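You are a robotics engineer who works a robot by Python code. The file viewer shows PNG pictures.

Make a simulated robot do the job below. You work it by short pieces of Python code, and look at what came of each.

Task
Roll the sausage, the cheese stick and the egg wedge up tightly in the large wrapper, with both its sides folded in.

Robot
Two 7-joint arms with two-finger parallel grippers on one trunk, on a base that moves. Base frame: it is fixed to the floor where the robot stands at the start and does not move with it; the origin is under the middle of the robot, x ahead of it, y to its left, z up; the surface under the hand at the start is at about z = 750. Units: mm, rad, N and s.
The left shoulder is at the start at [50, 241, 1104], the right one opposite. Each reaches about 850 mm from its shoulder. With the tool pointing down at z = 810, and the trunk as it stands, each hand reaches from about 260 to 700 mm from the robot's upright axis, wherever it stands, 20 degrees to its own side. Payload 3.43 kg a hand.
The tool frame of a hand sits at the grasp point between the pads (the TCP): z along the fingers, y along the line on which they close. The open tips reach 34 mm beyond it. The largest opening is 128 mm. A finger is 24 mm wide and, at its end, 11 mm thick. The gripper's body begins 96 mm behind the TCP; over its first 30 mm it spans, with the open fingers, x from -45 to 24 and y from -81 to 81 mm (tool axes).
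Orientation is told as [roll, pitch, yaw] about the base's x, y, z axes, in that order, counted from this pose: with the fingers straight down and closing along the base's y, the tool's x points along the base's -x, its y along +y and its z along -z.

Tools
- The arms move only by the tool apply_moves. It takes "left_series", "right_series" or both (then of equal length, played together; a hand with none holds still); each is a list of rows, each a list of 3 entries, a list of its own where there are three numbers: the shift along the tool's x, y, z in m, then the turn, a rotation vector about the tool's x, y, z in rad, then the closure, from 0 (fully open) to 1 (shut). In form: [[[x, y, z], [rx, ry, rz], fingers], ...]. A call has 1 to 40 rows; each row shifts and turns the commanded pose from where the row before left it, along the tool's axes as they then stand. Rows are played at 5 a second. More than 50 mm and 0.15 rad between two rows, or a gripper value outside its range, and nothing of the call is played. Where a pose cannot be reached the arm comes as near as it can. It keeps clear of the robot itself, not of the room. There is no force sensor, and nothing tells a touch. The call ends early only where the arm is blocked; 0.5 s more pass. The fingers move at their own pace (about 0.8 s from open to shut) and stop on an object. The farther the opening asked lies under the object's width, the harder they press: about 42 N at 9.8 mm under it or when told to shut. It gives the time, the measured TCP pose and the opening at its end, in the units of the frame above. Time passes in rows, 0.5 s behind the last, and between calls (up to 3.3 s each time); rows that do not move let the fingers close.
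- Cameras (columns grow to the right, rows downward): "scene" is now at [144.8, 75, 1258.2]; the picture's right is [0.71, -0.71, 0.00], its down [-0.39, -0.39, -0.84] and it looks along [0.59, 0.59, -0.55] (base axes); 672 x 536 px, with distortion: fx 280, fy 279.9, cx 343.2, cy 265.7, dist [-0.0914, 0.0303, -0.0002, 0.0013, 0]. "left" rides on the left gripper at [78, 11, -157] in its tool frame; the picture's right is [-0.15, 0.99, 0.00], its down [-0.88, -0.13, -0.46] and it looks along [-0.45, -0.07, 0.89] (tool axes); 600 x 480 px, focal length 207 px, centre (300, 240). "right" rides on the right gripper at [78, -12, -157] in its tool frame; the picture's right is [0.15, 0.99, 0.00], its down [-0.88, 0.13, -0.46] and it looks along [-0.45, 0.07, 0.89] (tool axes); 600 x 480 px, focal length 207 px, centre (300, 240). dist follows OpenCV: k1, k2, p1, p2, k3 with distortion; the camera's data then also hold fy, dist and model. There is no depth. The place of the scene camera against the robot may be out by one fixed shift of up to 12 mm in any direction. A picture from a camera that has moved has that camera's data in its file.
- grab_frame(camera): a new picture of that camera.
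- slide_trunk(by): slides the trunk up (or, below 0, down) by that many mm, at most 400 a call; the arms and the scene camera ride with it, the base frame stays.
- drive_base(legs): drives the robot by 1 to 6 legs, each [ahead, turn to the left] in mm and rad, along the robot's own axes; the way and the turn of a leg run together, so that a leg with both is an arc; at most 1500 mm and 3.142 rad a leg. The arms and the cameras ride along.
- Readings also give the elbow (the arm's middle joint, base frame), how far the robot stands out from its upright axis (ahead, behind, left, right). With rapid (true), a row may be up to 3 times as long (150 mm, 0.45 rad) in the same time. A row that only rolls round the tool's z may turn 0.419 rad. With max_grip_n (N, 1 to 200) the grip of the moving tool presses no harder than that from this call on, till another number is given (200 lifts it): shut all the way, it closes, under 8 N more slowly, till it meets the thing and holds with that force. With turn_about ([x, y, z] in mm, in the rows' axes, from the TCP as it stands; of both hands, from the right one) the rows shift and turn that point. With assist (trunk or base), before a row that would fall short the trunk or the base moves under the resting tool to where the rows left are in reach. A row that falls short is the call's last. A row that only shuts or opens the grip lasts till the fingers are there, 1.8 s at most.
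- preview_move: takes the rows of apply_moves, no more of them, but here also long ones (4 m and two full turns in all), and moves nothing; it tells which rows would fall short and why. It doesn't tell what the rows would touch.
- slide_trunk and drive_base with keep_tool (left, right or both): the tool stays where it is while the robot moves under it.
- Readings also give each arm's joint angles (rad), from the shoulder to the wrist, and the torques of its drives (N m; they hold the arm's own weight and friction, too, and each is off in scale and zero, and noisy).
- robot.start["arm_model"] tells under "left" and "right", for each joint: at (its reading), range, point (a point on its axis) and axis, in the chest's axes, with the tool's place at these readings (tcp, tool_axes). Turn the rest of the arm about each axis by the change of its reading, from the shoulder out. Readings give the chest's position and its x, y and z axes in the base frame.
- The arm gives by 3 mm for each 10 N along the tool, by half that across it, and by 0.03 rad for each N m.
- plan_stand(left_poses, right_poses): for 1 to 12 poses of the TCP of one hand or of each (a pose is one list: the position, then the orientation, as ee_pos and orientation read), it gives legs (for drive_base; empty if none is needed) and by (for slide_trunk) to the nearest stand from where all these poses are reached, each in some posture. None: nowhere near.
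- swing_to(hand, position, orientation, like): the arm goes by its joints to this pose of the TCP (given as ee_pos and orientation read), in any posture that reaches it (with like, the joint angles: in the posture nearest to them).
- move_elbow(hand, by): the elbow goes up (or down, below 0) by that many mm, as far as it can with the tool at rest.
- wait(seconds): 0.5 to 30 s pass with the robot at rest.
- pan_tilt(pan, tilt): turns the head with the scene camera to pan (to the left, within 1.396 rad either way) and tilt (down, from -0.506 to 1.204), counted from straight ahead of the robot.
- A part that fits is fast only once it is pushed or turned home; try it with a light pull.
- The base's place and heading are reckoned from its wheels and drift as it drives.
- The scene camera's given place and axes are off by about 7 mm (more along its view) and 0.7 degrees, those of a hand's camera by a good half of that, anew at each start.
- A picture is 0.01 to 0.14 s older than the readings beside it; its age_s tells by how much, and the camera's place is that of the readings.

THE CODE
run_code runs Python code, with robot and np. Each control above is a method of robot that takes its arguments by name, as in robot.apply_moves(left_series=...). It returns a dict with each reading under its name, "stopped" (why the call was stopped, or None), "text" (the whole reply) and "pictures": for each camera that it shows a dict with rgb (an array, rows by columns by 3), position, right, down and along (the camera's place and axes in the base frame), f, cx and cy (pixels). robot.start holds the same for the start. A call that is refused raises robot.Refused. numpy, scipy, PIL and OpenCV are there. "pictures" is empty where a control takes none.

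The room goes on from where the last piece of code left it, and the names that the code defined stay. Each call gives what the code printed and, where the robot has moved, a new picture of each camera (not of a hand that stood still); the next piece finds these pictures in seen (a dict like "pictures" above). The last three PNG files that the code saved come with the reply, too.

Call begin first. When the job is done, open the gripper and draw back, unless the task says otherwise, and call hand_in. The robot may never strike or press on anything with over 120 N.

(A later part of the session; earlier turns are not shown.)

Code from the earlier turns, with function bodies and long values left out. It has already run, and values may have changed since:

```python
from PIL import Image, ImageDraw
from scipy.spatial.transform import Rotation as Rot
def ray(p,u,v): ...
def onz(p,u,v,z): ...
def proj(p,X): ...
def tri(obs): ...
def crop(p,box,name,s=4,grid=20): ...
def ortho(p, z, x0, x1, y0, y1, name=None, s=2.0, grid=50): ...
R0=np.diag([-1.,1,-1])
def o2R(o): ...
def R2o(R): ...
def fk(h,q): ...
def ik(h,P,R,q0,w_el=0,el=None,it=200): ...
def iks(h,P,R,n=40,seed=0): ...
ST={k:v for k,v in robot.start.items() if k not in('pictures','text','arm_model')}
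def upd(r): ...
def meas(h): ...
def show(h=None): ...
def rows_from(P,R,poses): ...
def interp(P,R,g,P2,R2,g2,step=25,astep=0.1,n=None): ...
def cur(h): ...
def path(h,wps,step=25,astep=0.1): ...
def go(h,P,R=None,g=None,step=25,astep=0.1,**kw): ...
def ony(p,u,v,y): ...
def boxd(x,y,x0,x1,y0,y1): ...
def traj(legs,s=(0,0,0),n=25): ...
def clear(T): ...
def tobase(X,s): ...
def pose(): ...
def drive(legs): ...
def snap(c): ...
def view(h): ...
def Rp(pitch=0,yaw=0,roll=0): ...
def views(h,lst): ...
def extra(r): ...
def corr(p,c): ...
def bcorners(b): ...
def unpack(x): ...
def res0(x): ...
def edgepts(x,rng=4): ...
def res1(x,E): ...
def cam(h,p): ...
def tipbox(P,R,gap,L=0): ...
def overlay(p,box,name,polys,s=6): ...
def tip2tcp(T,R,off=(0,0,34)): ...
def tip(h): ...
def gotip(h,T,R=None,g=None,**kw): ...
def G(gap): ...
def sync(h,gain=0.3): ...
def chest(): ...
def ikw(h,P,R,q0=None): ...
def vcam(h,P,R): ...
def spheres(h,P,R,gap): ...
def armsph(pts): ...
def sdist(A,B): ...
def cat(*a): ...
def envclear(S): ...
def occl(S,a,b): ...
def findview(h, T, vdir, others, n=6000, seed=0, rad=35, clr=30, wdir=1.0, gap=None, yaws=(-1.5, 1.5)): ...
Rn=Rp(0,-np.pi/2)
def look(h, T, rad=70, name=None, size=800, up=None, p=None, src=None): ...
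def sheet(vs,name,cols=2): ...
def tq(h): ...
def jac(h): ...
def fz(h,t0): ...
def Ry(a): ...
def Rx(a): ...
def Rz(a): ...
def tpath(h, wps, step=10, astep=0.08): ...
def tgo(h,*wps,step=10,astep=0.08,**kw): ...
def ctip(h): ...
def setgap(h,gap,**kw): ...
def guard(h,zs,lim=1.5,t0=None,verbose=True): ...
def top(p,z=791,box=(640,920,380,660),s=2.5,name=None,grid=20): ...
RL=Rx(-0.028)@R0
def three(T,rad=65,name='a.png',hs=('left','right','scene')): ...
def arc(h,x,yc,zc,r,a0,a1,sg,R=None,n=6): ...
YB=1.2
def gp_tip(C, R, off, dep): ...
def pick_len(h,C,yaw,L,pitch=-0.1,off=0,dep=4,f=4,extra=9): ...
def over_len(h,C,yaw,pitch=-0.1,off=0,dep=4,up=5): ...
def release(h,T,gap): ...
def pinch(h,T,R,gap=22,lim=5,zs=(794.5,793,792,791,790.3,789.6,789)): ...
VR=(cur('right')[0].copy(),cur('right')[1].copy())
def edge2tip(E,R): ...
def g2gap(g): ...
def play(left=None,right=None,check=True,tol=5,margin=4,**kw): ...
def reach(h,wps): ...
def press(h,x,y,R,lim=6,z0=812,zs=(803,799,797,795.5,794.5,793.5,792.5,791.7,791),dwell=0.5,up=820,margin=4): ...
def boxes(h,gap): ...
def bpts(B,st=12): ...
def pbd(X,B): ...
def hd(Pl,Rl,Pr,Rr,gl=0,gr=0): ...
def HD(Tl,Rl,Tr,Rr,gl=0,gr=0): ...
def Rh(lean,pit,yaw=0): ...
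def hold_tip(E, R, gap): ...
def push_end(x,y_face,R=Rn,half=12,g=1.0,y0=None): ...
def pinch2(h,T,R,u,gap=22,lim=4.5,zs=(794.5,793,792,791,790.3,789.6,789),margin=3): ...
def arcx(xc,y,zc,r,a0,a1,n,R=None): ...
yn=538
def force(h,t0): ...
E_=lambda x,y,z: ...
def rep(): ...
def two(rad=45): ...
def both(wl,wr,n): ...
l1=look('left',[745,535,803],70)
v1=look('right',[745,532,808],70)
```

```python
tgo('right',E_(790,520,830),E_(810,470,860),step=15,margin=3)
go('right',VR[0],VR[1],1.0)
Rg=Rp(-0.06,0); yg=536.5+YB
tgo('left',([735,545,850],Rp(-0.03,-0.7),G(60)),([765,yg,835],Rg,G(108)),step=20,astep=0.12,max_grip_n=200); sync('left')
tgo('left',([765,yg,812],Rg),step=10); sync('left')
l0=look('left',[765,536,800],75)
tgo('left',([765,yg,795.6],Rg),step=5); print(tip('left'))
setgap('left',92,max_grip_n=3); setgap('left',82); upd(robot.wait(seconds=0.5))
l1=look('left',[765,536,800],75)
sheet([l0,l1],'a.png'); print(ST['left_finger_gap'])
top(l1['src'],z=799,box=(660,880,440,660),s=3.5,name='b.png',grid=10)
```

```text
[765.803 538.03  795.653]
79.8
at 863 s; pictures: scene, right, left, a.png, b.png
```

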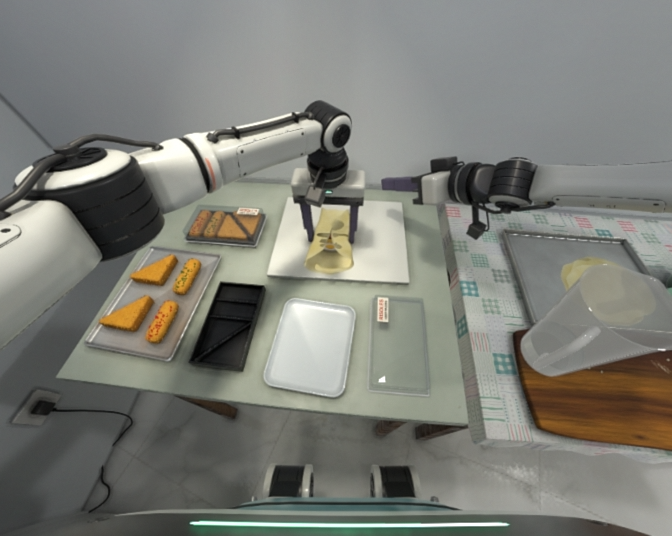

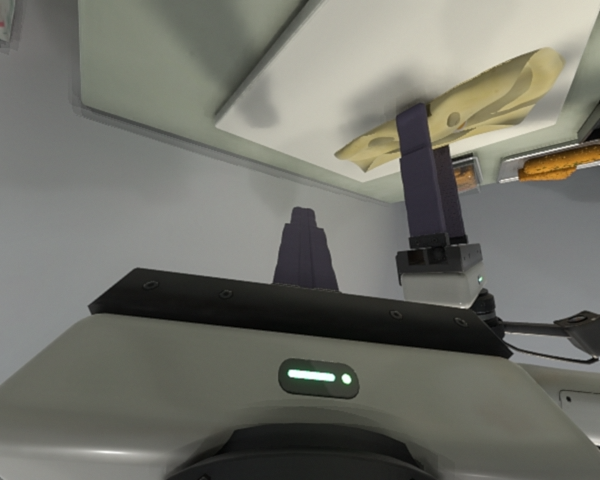

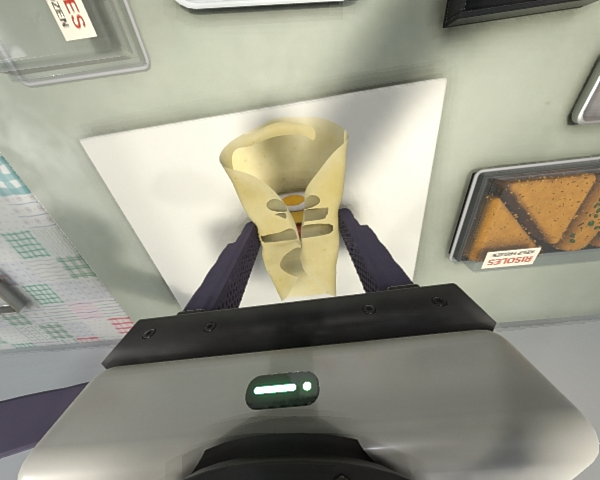

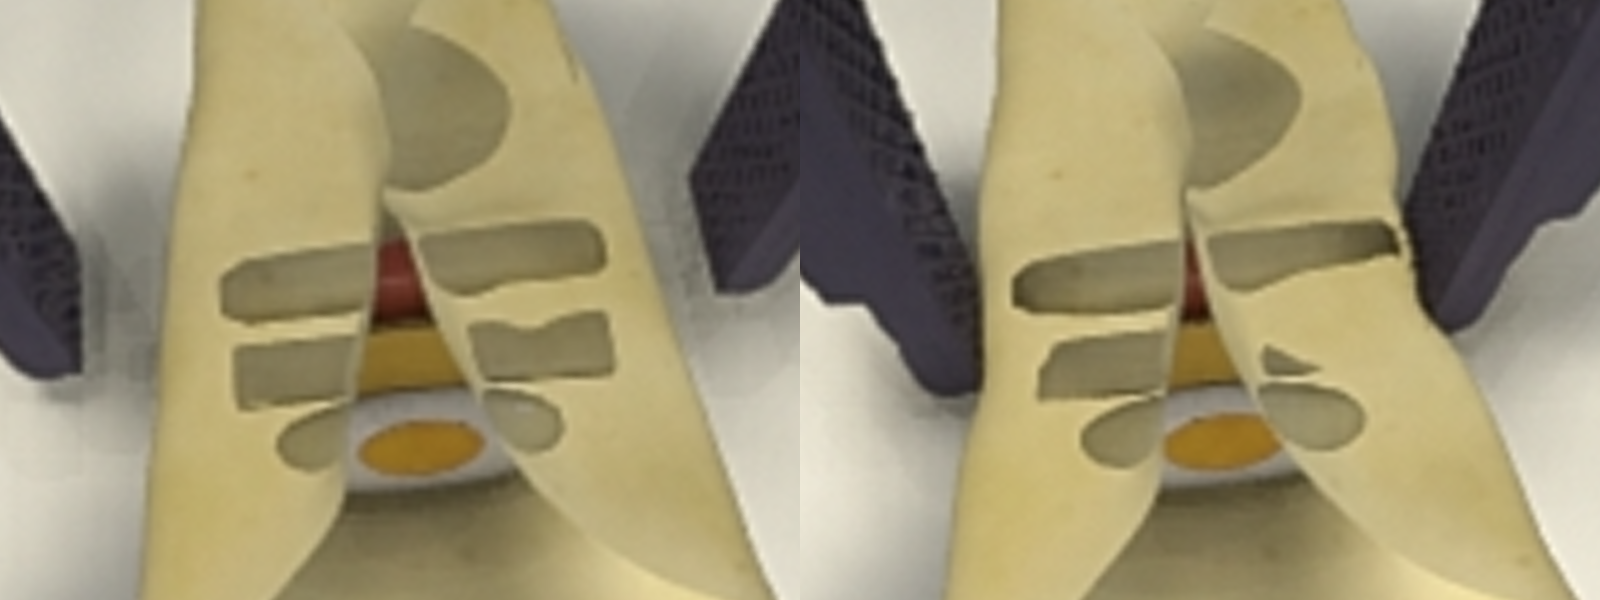

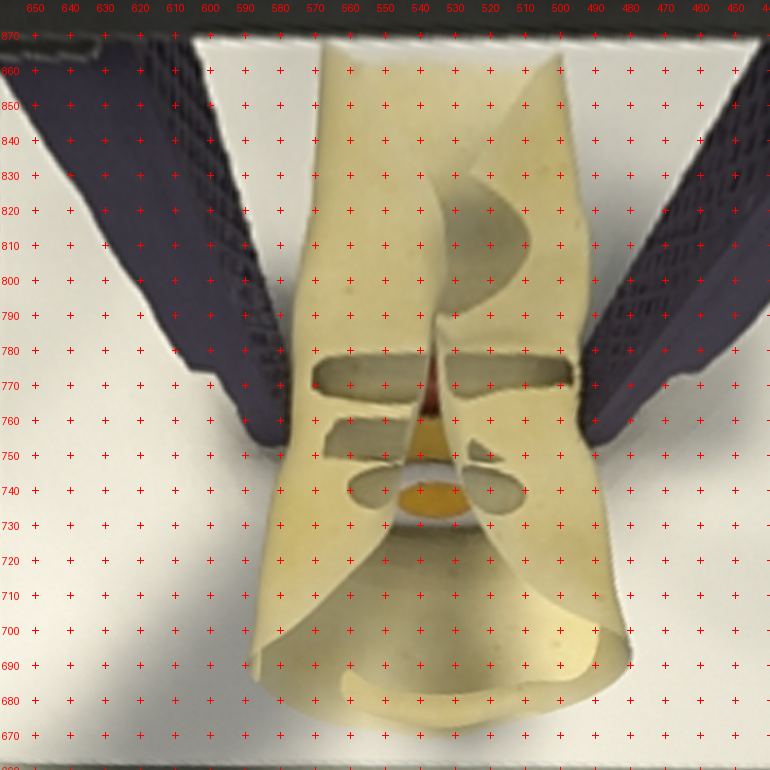

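```python
go('left',None,None,1.0,max_grip_n=3,check=False); upd(robot.wait(seconds=0.5)); print(ST['left_finger_gap'])
l0=look('left',[765,536,800],75)
Rw=lambda yaw,lean=0.0: Ry(lean)@Rp(0,yaw)
print(R2o(Rw(0,-0.06)),R2o(Rg))
tgo('left',([760,545,796.6],Rw(0,-0.04)),step=3)
tgo('left',([760,548,796.6],Rw(-0.8,-0.04)),astep=0.07)
l1=look('left',[760,545,800],110)
sheet([l0,l1],'a.png'); print(ST['left_finger_gap'])
```

```text
74.2
[ 0.   -0.06  0.  ] [ 0.   -0.06  0.  ]
74.2
at 868 s; pictures: scene, left, a.png
```

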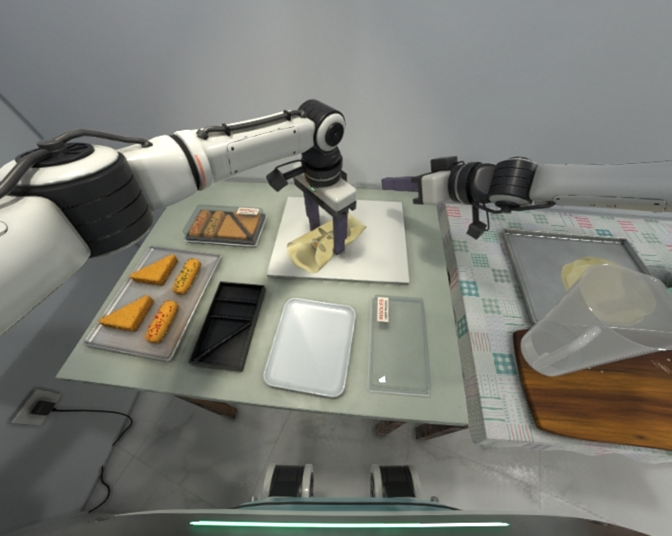

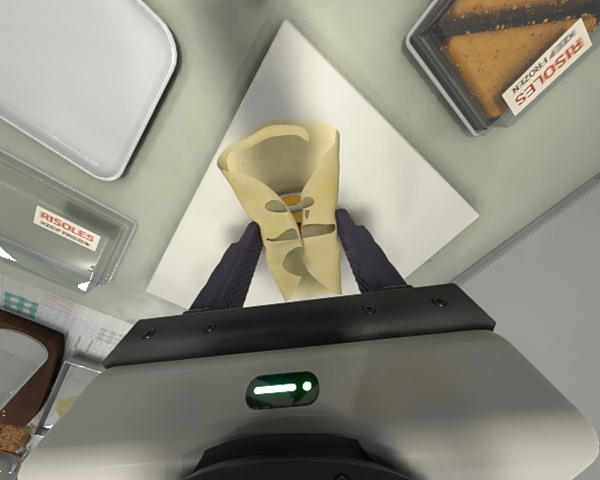

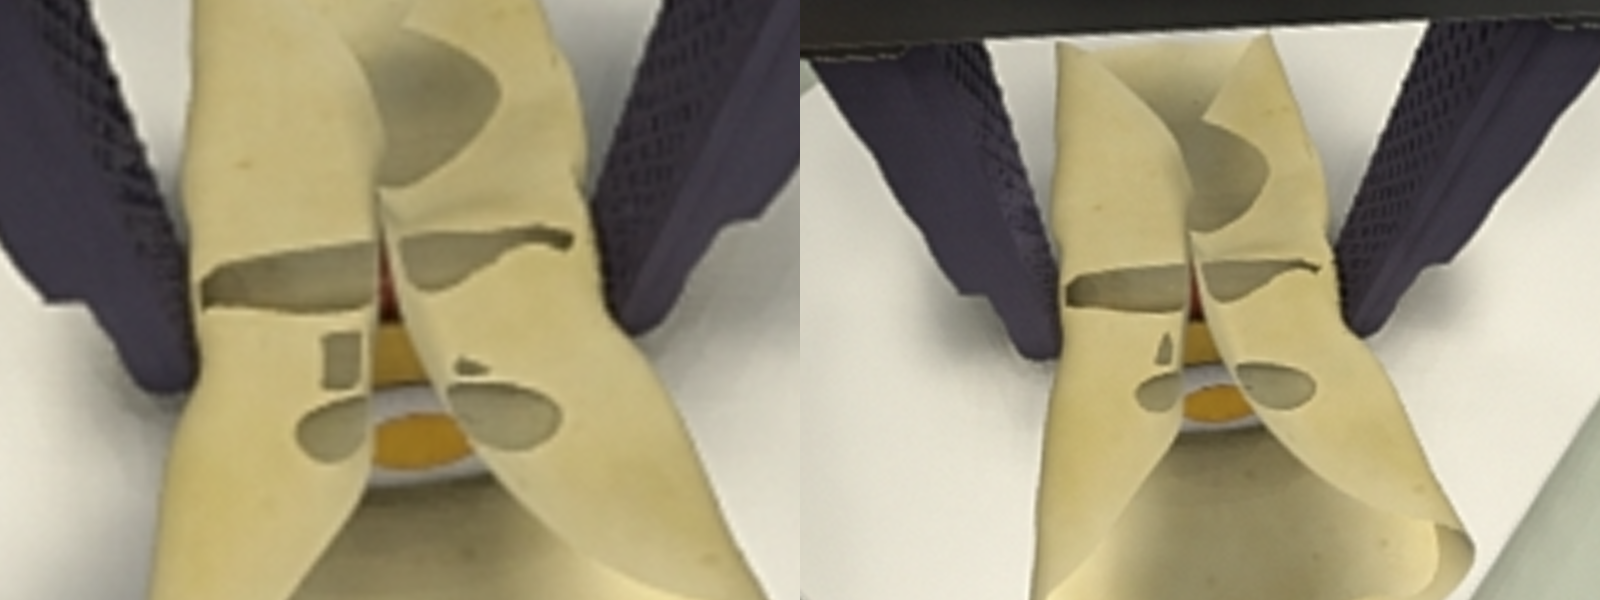

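```python
tgo('left',([755,552,796.6],Rw(-np.pi/2,-0.02)),astep=0.07)
tgo('left',([722,556,796.3],Rn),step=4); sync('left')
l1=look('left',[722,556,800],110); v1=look('right',[722,556,800],100)
sheet([l1,v1],'a.png'); print(ST['left_finger_gap'],tip('left'))
top(l1['src'],z=797,box=(640,820,430,680),s=3.5,name='b.png',grid=10)
```

```text
74.2 [721.668 555.4   796.5  ]
at 873 s; pictures: scene, left, a.png, b.png
```

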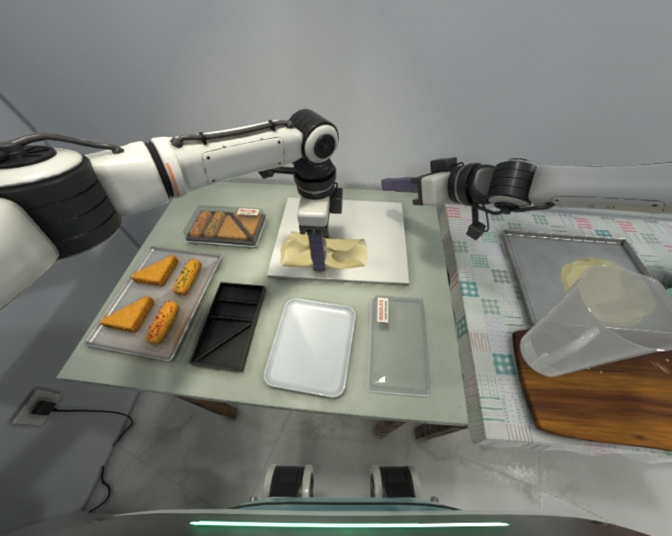

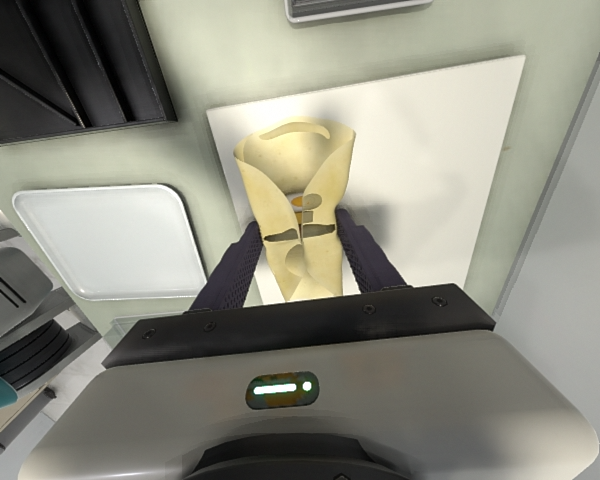

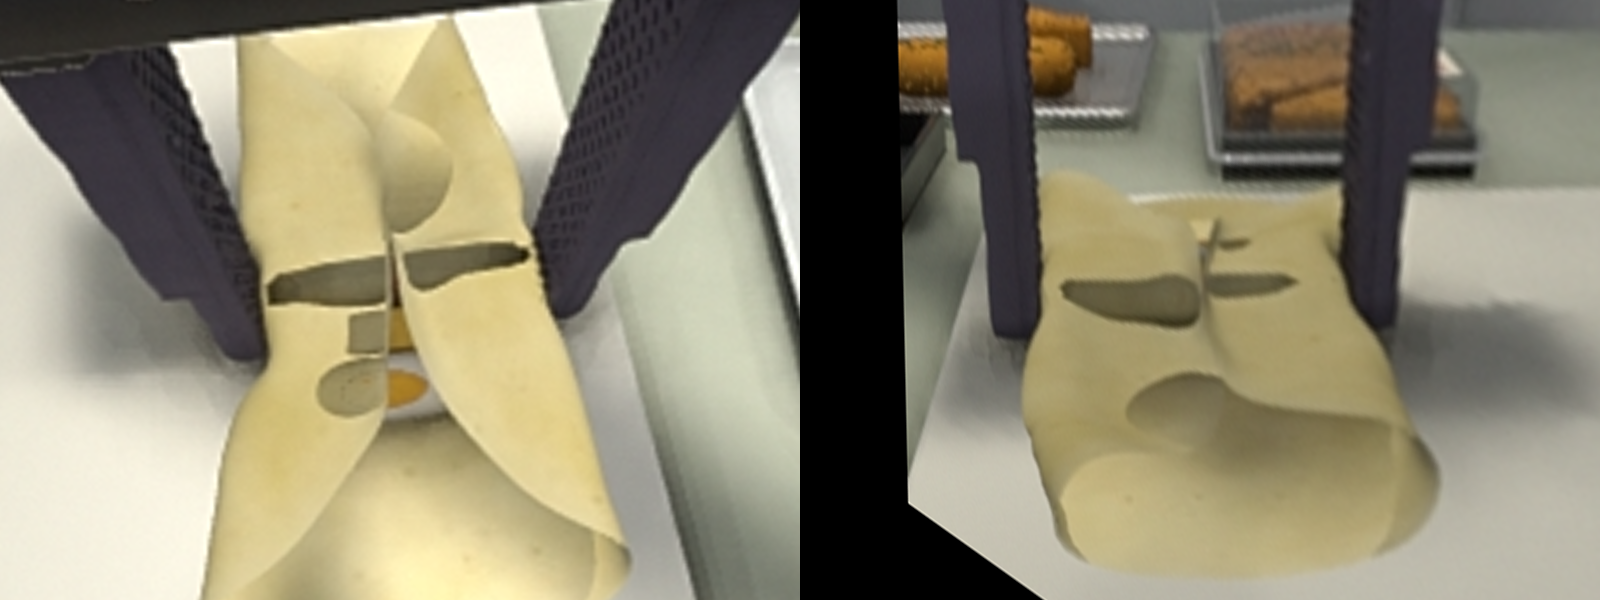

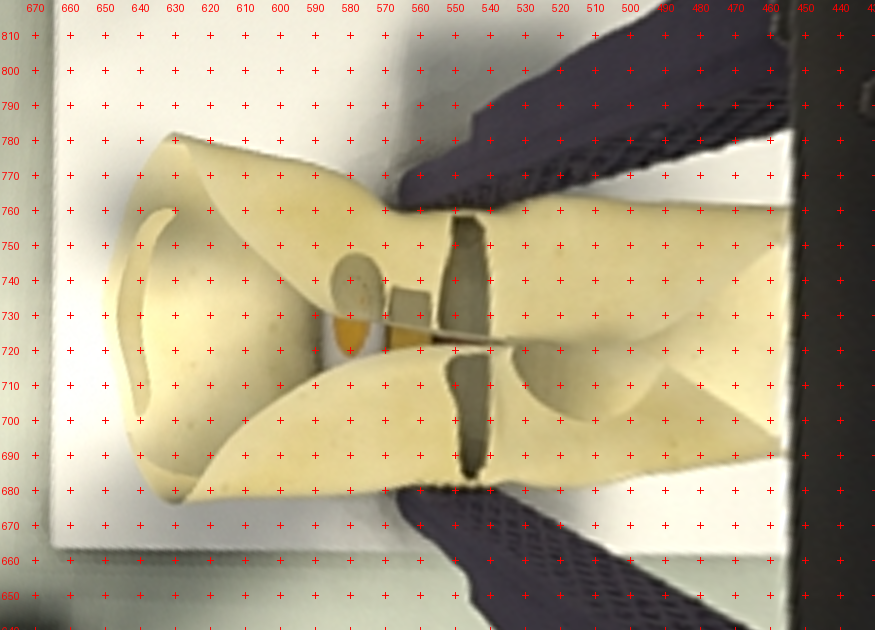

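```python
setgap('left',86,max_grip_n=200); setgap('left',100)
tgo('left',([722,556,830],),step=10)
tgo('left',([724,610,850],Rp(0,-0.7),G(40)),([726,642,835],RL,G(22)),step=20,astep=0.12); sync('left')
RC=Rp(-0.65,np.pi/2)
def corner2tip(E,R): return np.array(E,float)-12*R[:,0]
Tc=corner2tip([722,564,794.7],RC); print(Tc)
print('reach',reach('right',[([760,480,860],RC,G(104)),(Tc+[0,0,35],RC),(Tc,RC)]),[float(HD(T,Rx(-l)@R0,Tc,RC,22,74)) for T,l in (([726,642,793],0.03),([724,630,820],0.03),([724,595,850],0.03),([724,595,850],0.3),([724,570,850],0.3),([724,570,850],0.5))])
pl=cam('left',snap('left'))
top(pl,z=797,box=(640,820,430,680),s=3.5,name='b.png',grid=10)
sheet([look('left',[722,570,800],80,p=pl),look('right',[722,556,800],100)],'a.png')
```

```text
[722.    573.553 801.962]
reach False [34.4, 29.6, 16.9, 29.9, 22.3, 23.1]
at 879 s; pictures: scene, left, b.png, a.png
```

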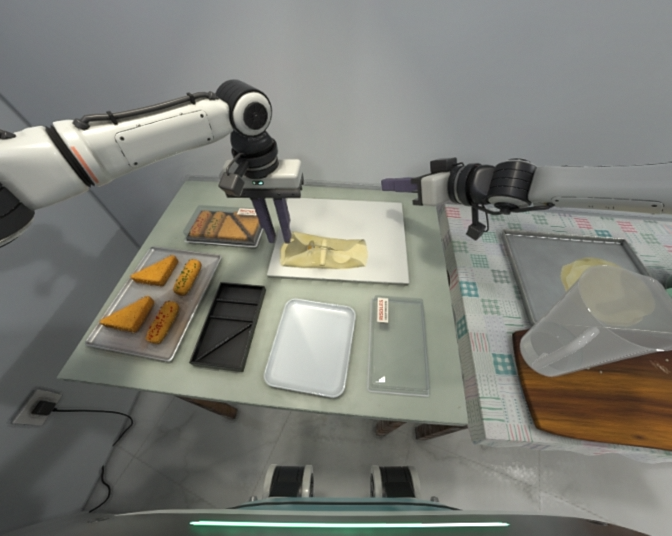

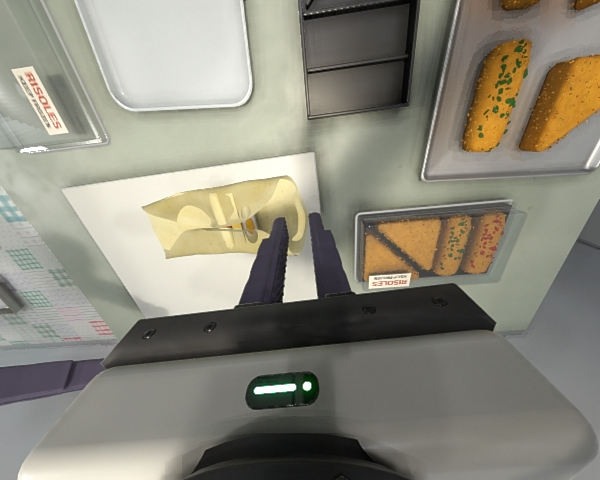

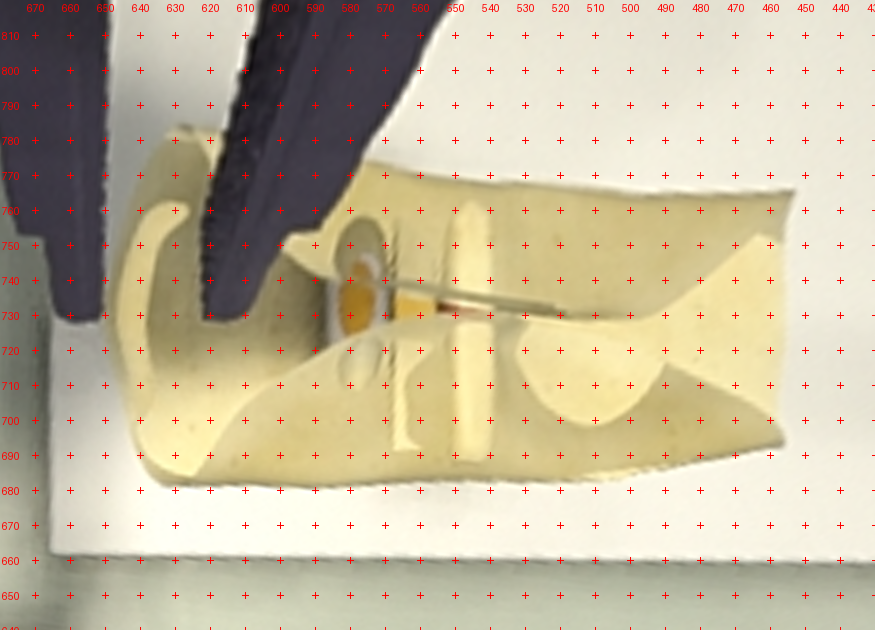

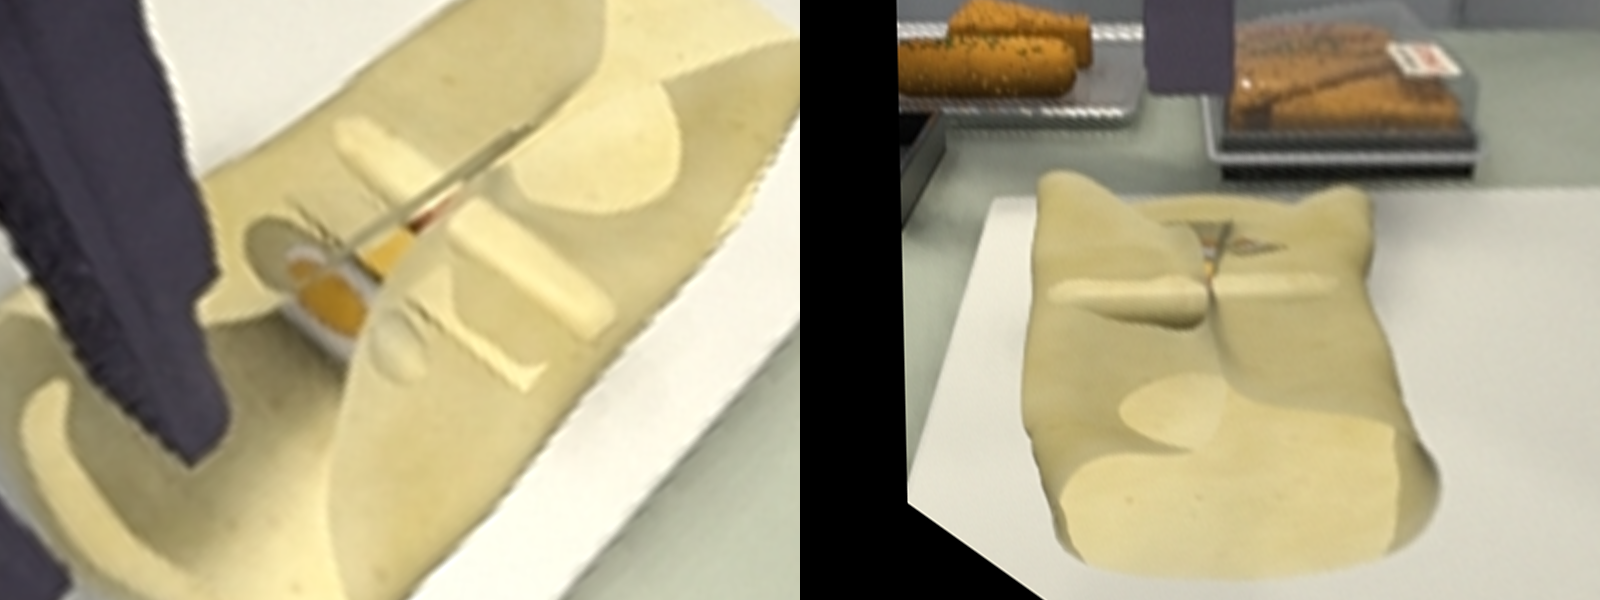

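```python
def pv(h,wps):
    P,R=cur(h); pts=tpath(h,wps,30,0.14)
    return robot.preview_move(**{h+'_series':rows_from(P,R,pts[:40])})['text'][:330]
for lean in (0.65,0.75,0.85):
    RC=Rp(-lean,np.pi/2); Tc=corner2tip([722,564,794.7],RC)
    print(lean,pv('right',[([770,480,860],Rp(-0.95,1.4)),(Tc+[0,0,35],RC),(Tc,RC)]))
print(ST['right_joint angles'],[ (j['range']) for j in robot.start['arm_model']['right']['joints']] if 'joints' in robot.start['arm_model']['right'] else robot.start['arm_model']['right'])
```

```text
0.65 right hand would fall short: row 10 (row 10: joint 3, 5 at its end (1 is at the shoulder); short by 27.0 mm and 0.105 rad; another posture of the arm reaches the last pose; with assist the robot looks for a place from which the rows are in reach)
0.75 every row is in reach
0.85 every row is in reach
[1.557, 0.691, -2.049, 1.491, -2.32, 0.049, -2.122] {'at': [1.91812, 0.04014, -1.26013, 1.45857, -1.24163, 1.91393, -1.61059], 'range': [[-1.15192, 2.96706], [-0.40143, 2.56563], [-2.56563, 2.56563], [0.03491, 2.51327], [-2.86234, 2.86234], [-2.00713, 2.00713], [-3.00197, 3.00197]], 'point': [[50.0, -176.7, 0.0], [50.0, -241.1, 0.0], [137.4, -244.9, 31.6], [339.9, -234.5, 111.4], [362.3, -147.1, 149.8], [370.0, 44.8, 218.5], [370.0, 44.8, 163.5]], 'axis': [[0.0, -1.0, 0.0], [0.3404, 0.0, -0.9403], [0.9395, -0.0401, 0.3401], [-0.3356, -0.3054, 0.8911], [0.0375, 0.9409, 0.3366], [-0.9992, 0.0398, 0.0001], [-0.0001, 0.0001, -1.0]], 'slides': [False, False, False, False, False, False, False], 'tcp': [370.0, 44.8, -17.5], 'tool_axes': [[-1.0, -0.0001, 0.0001], [-0.0001, 1.0, 0.0001], [-0.0001, 0.0001, -1.0]]}
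at 879 s; pictures: scene
```

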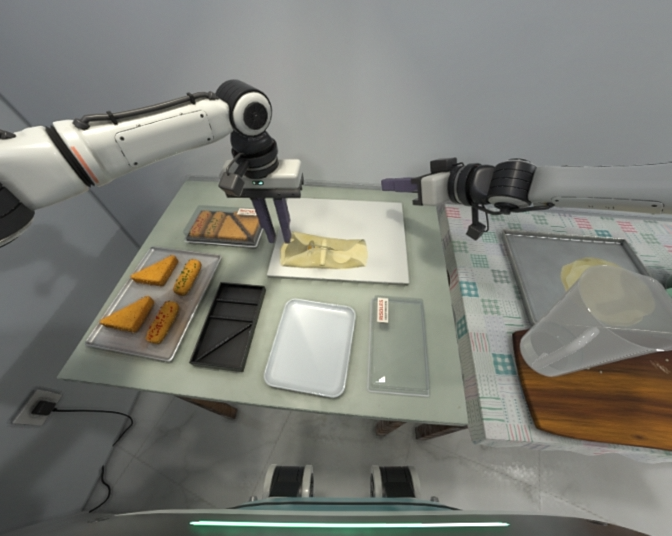

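```python
print(RL,R2o(RL)); print(VR[0],R2o(VR[1])); print(tip('left'),tip('right'),ST['left_finger_gap'],ST['right_finger_gap'])
vs=three([724,570,800],90); sheet(vs,'a.png')
Image.fromarray(snap('scene')['rgb']).resize((1344,1072)).save('b.png')
```

```text
[[-1.     0.     0.   ]
 [ 0.     1.    -0.028]
 [ 0.    -0.028 -1.   ]] [-0.028  0.     0.   ]
[829.678 403.812 907.799] [ 0.366 -1.01   0.374]
[726.039 640.817 835.012] [849.686 425.679 889.84 ] 22.2 0.0
at 879 s; pictures: a.png, b.png
```

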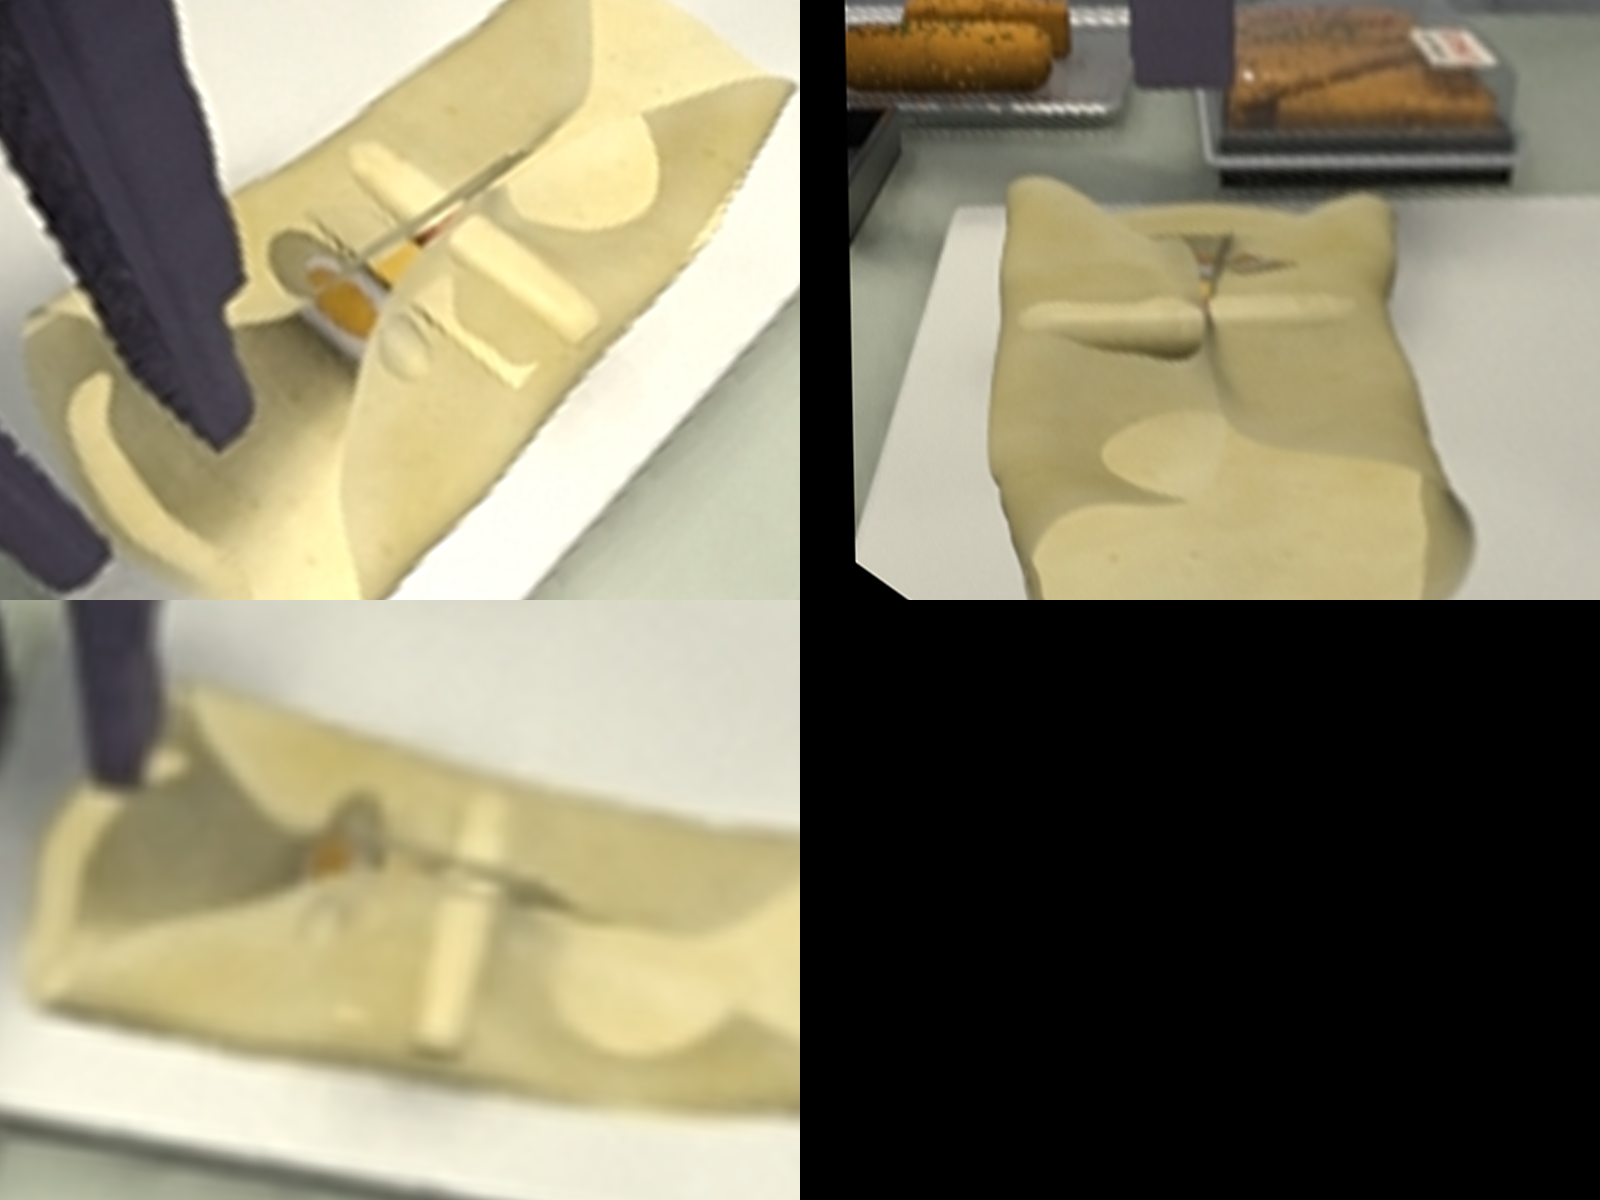

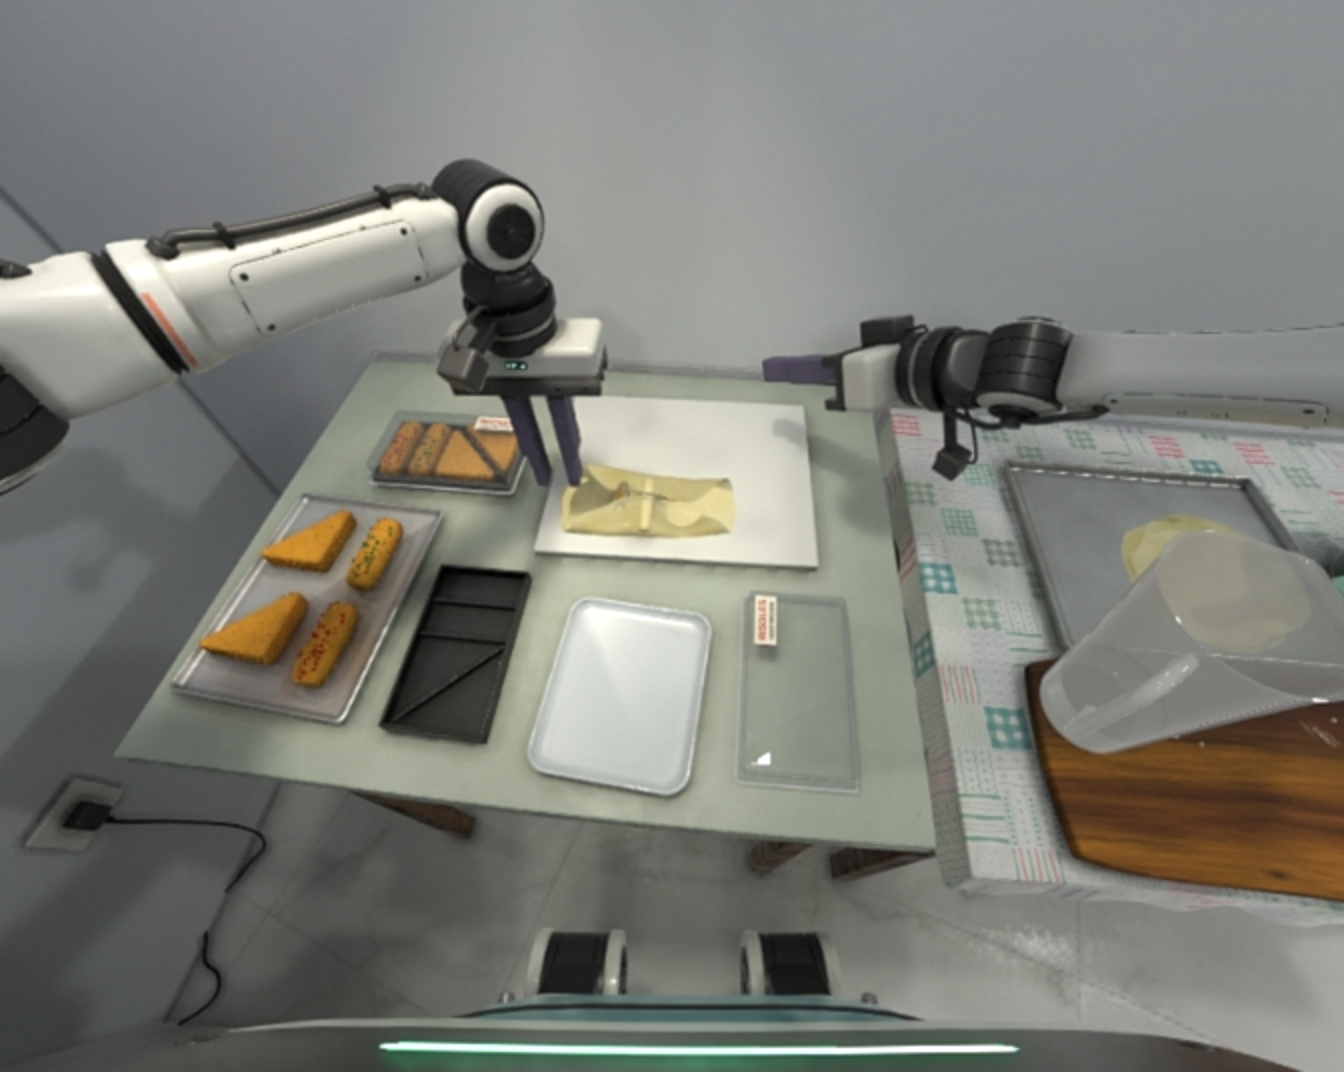

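```python
tgo('left',([726,642,799],RL,G(22)),step=12,max_grip_n=200)
vs=three([726,635,795],55); sheet(vs,'a.png')
top(vs[0]['src'],793.2,(660,790,580,690),6,'b.png',10)
print(tip('left'))
```

```text
[726.836 642.25  799.411]
at 880 s; pictures: scene, left, a.png, b.png
```

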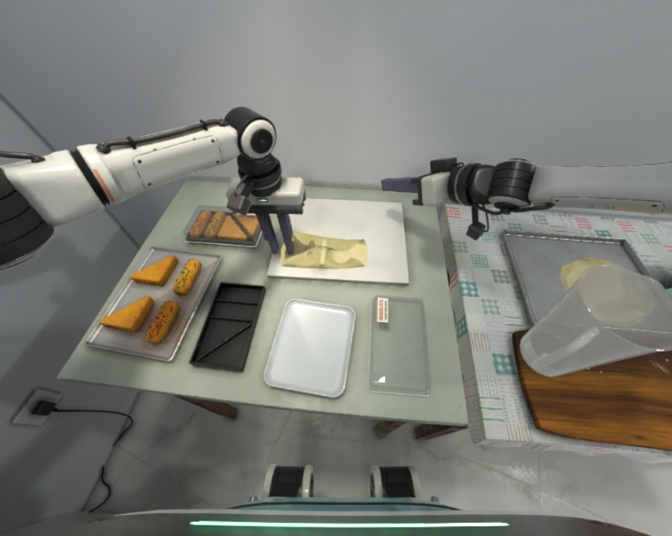

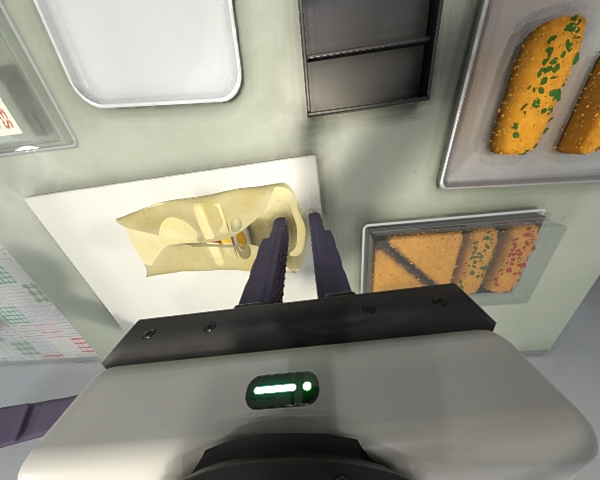

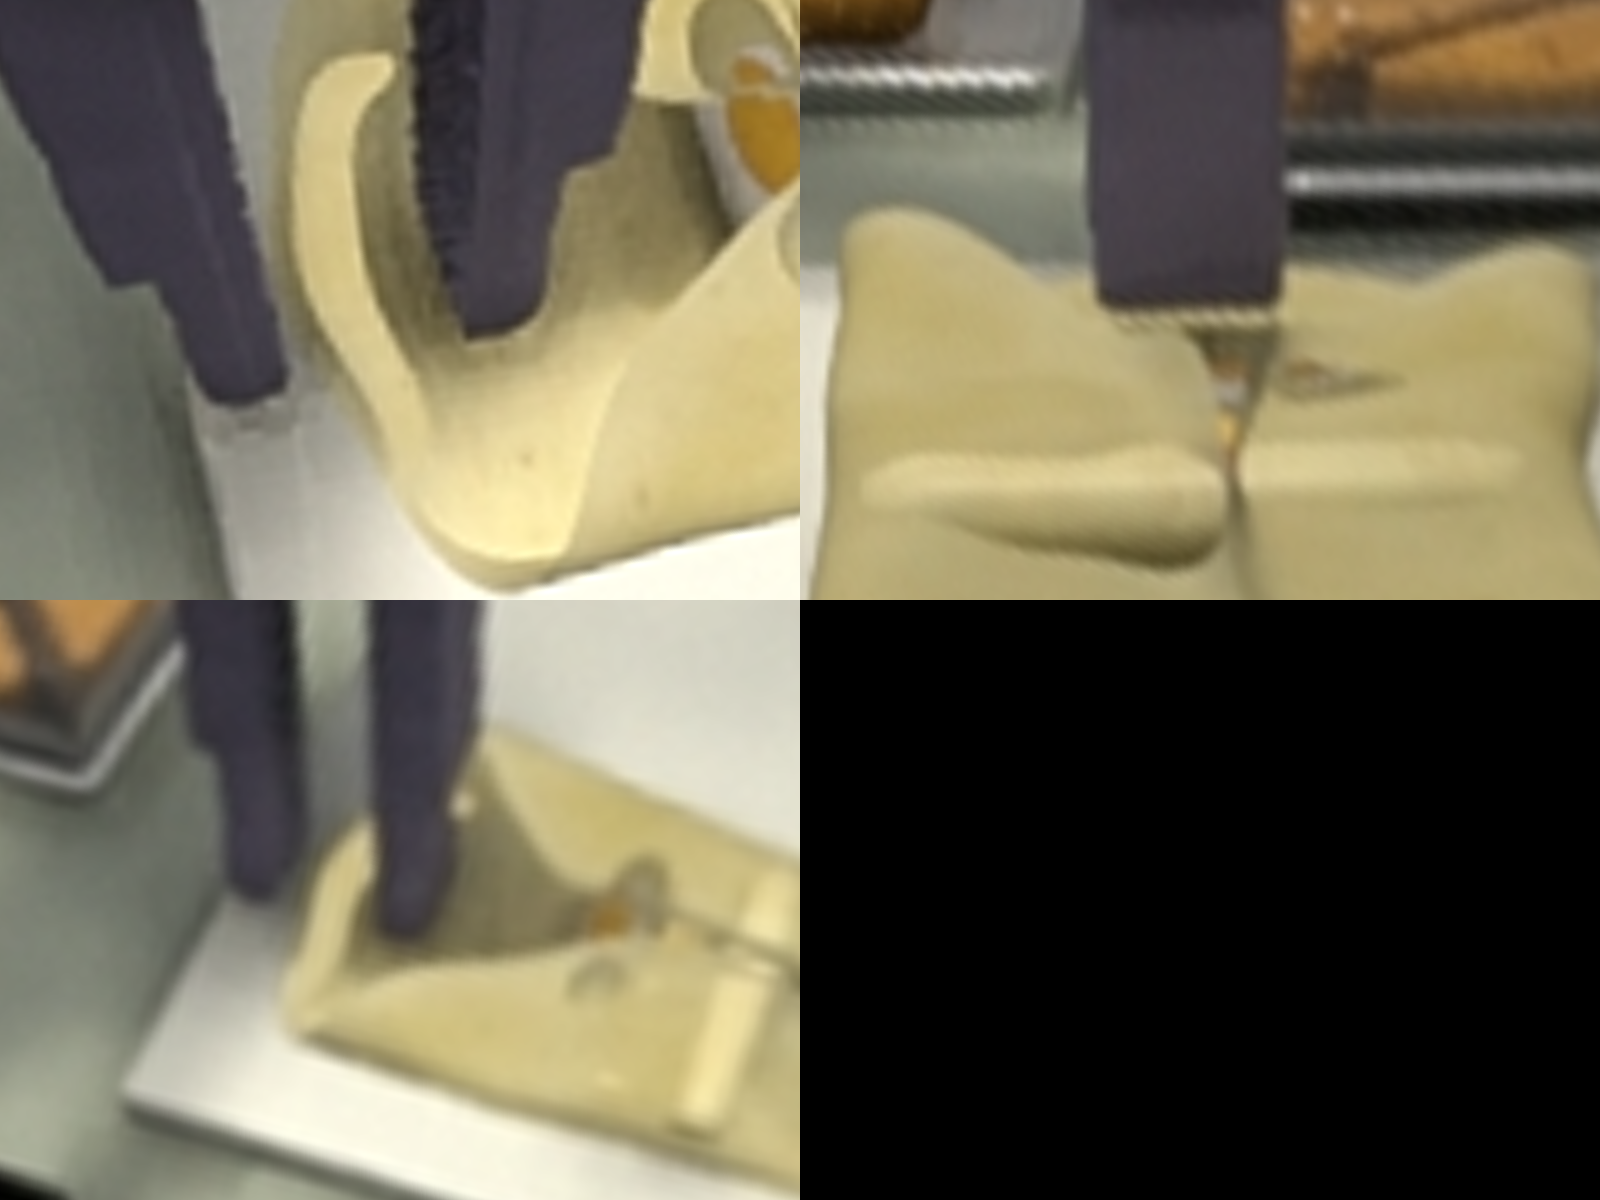

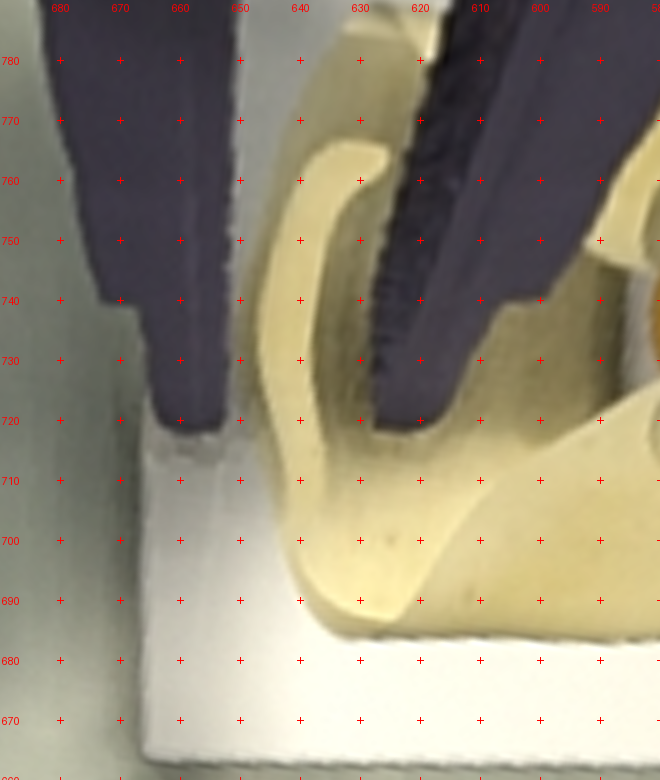

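```python
ok=pinch2('left',[726,642],RL,[0,-1,0])
print(ok)
vs=three([726,620,795],60); sheet(vs,'a.png')
```

```text
z 790.3 [726.368 641.05  792.411] f 4.8
pinch gap 2.4 [726.666 631.616 792.912] [-0.026, -0.002, -0.002]
True
at 889 s; pictures: scene, left, a.png
```

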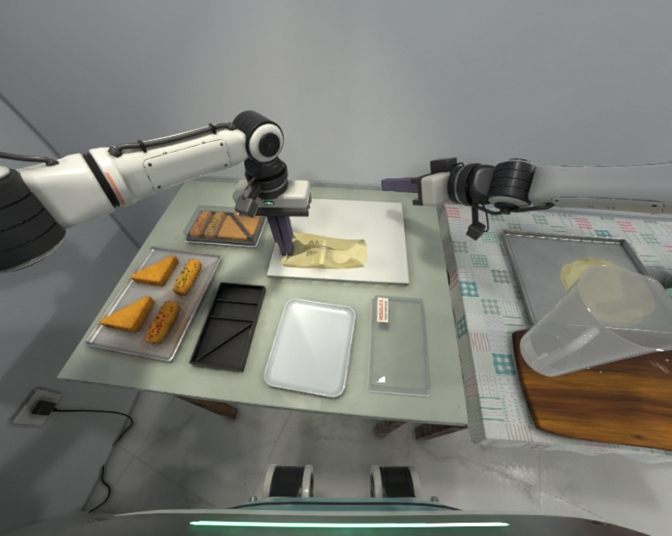

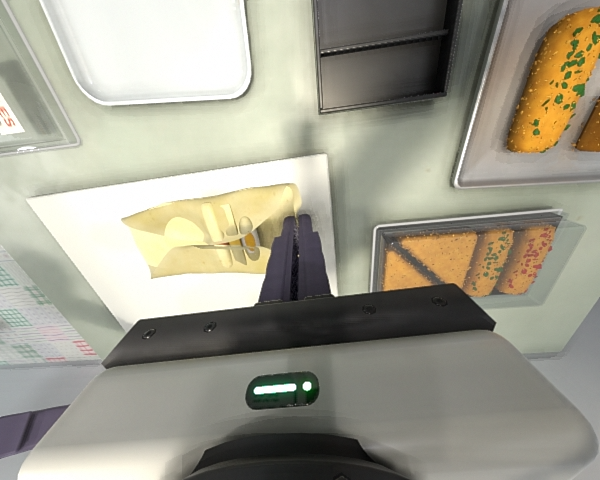

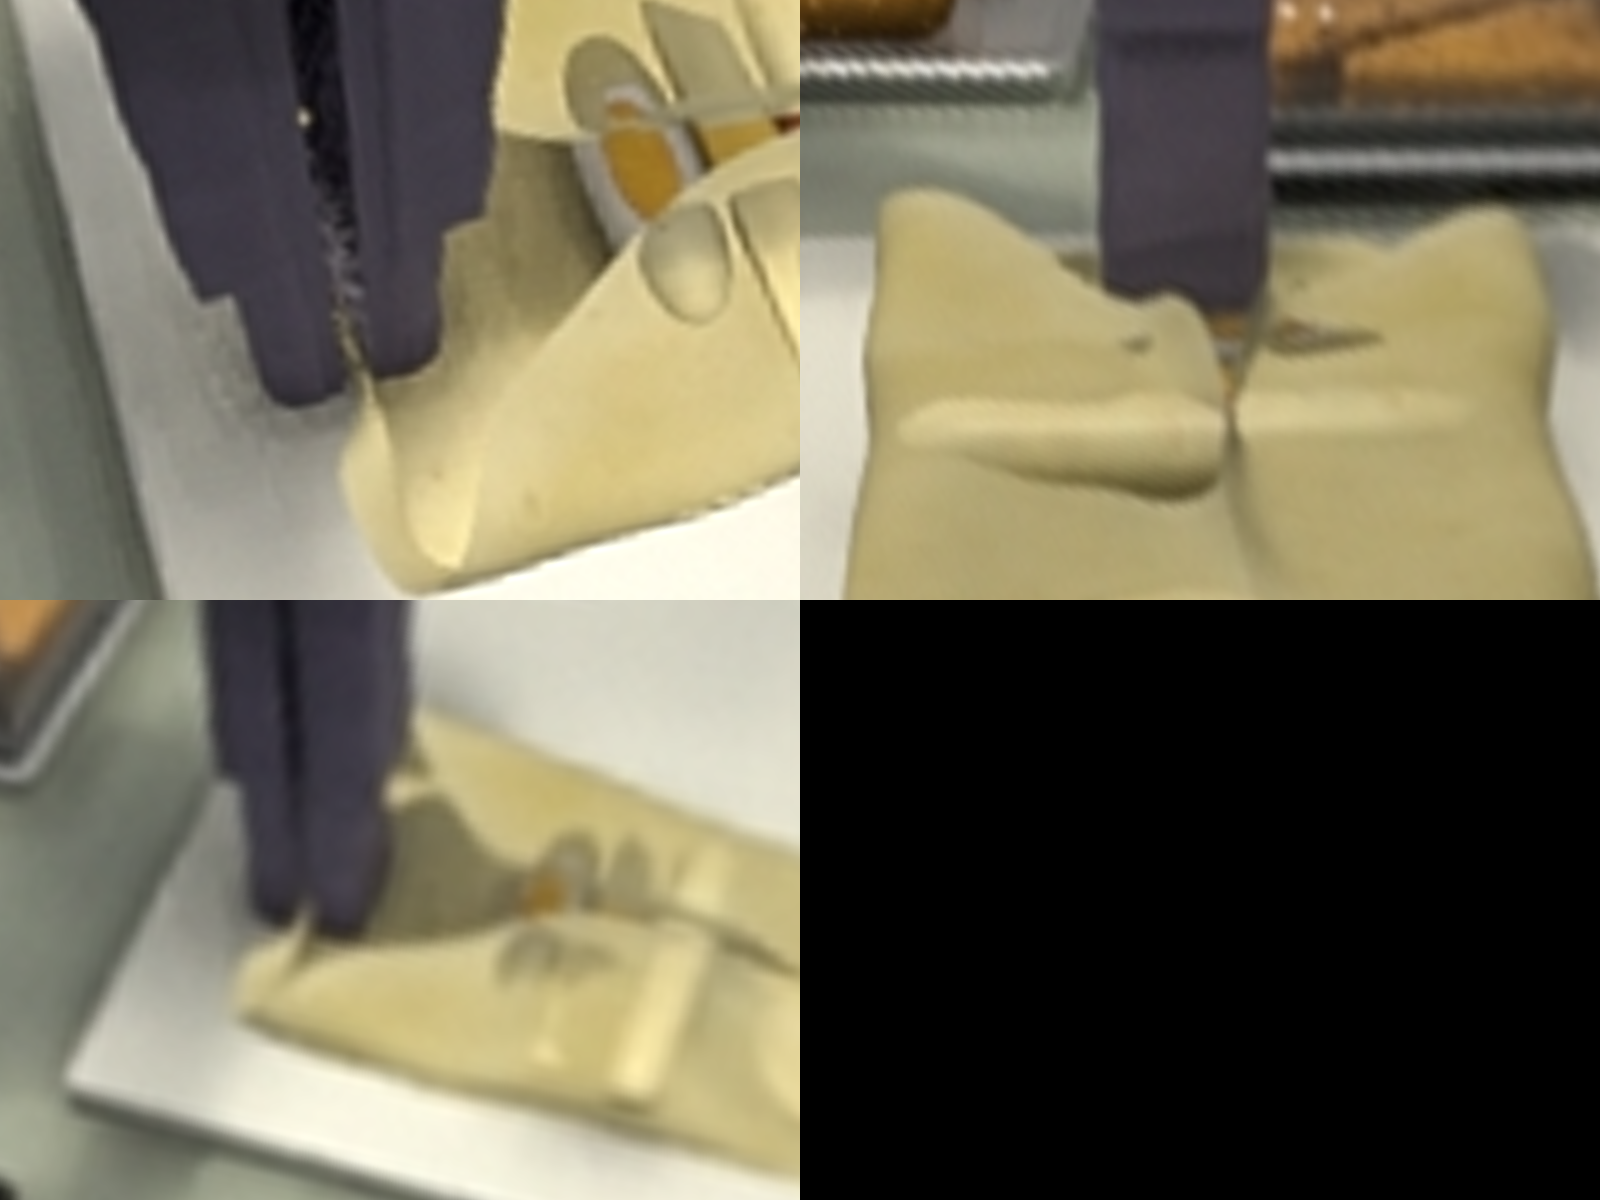

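```python
tgo('left',([726,631,797],),step=3,check=False)
p=cam('left',snap('left'))
top(p,806,(670,780,520,630),7,'a.png',10)
print(tip('left'),p['position'])
RC=Rp(-0.8,np.pi/2); Tc=corner2tip([722,564,794.7],RC); print(Tc,RC)
for yy,zz in [(631,797),(615,825),(595,845),(572,852),(560,850)]:
    print(yy,zz,HD([726,yy,zz],RL,Tc,RC,2,70))
```

```text
[725.766 630.616 798.512] [644.804 646.656 991.678]
[722.    572.36  803.308] [[-0.    -1.     0.   ]
 [-0.697  0.     0.717]
 [-0.717 -0.    -0.697]]
631 797 36.6
615 825 31.9
595 845 30.1
572 852 22.6
560 850 17.9
at 890 s; pictures: scene, left, a.png
```

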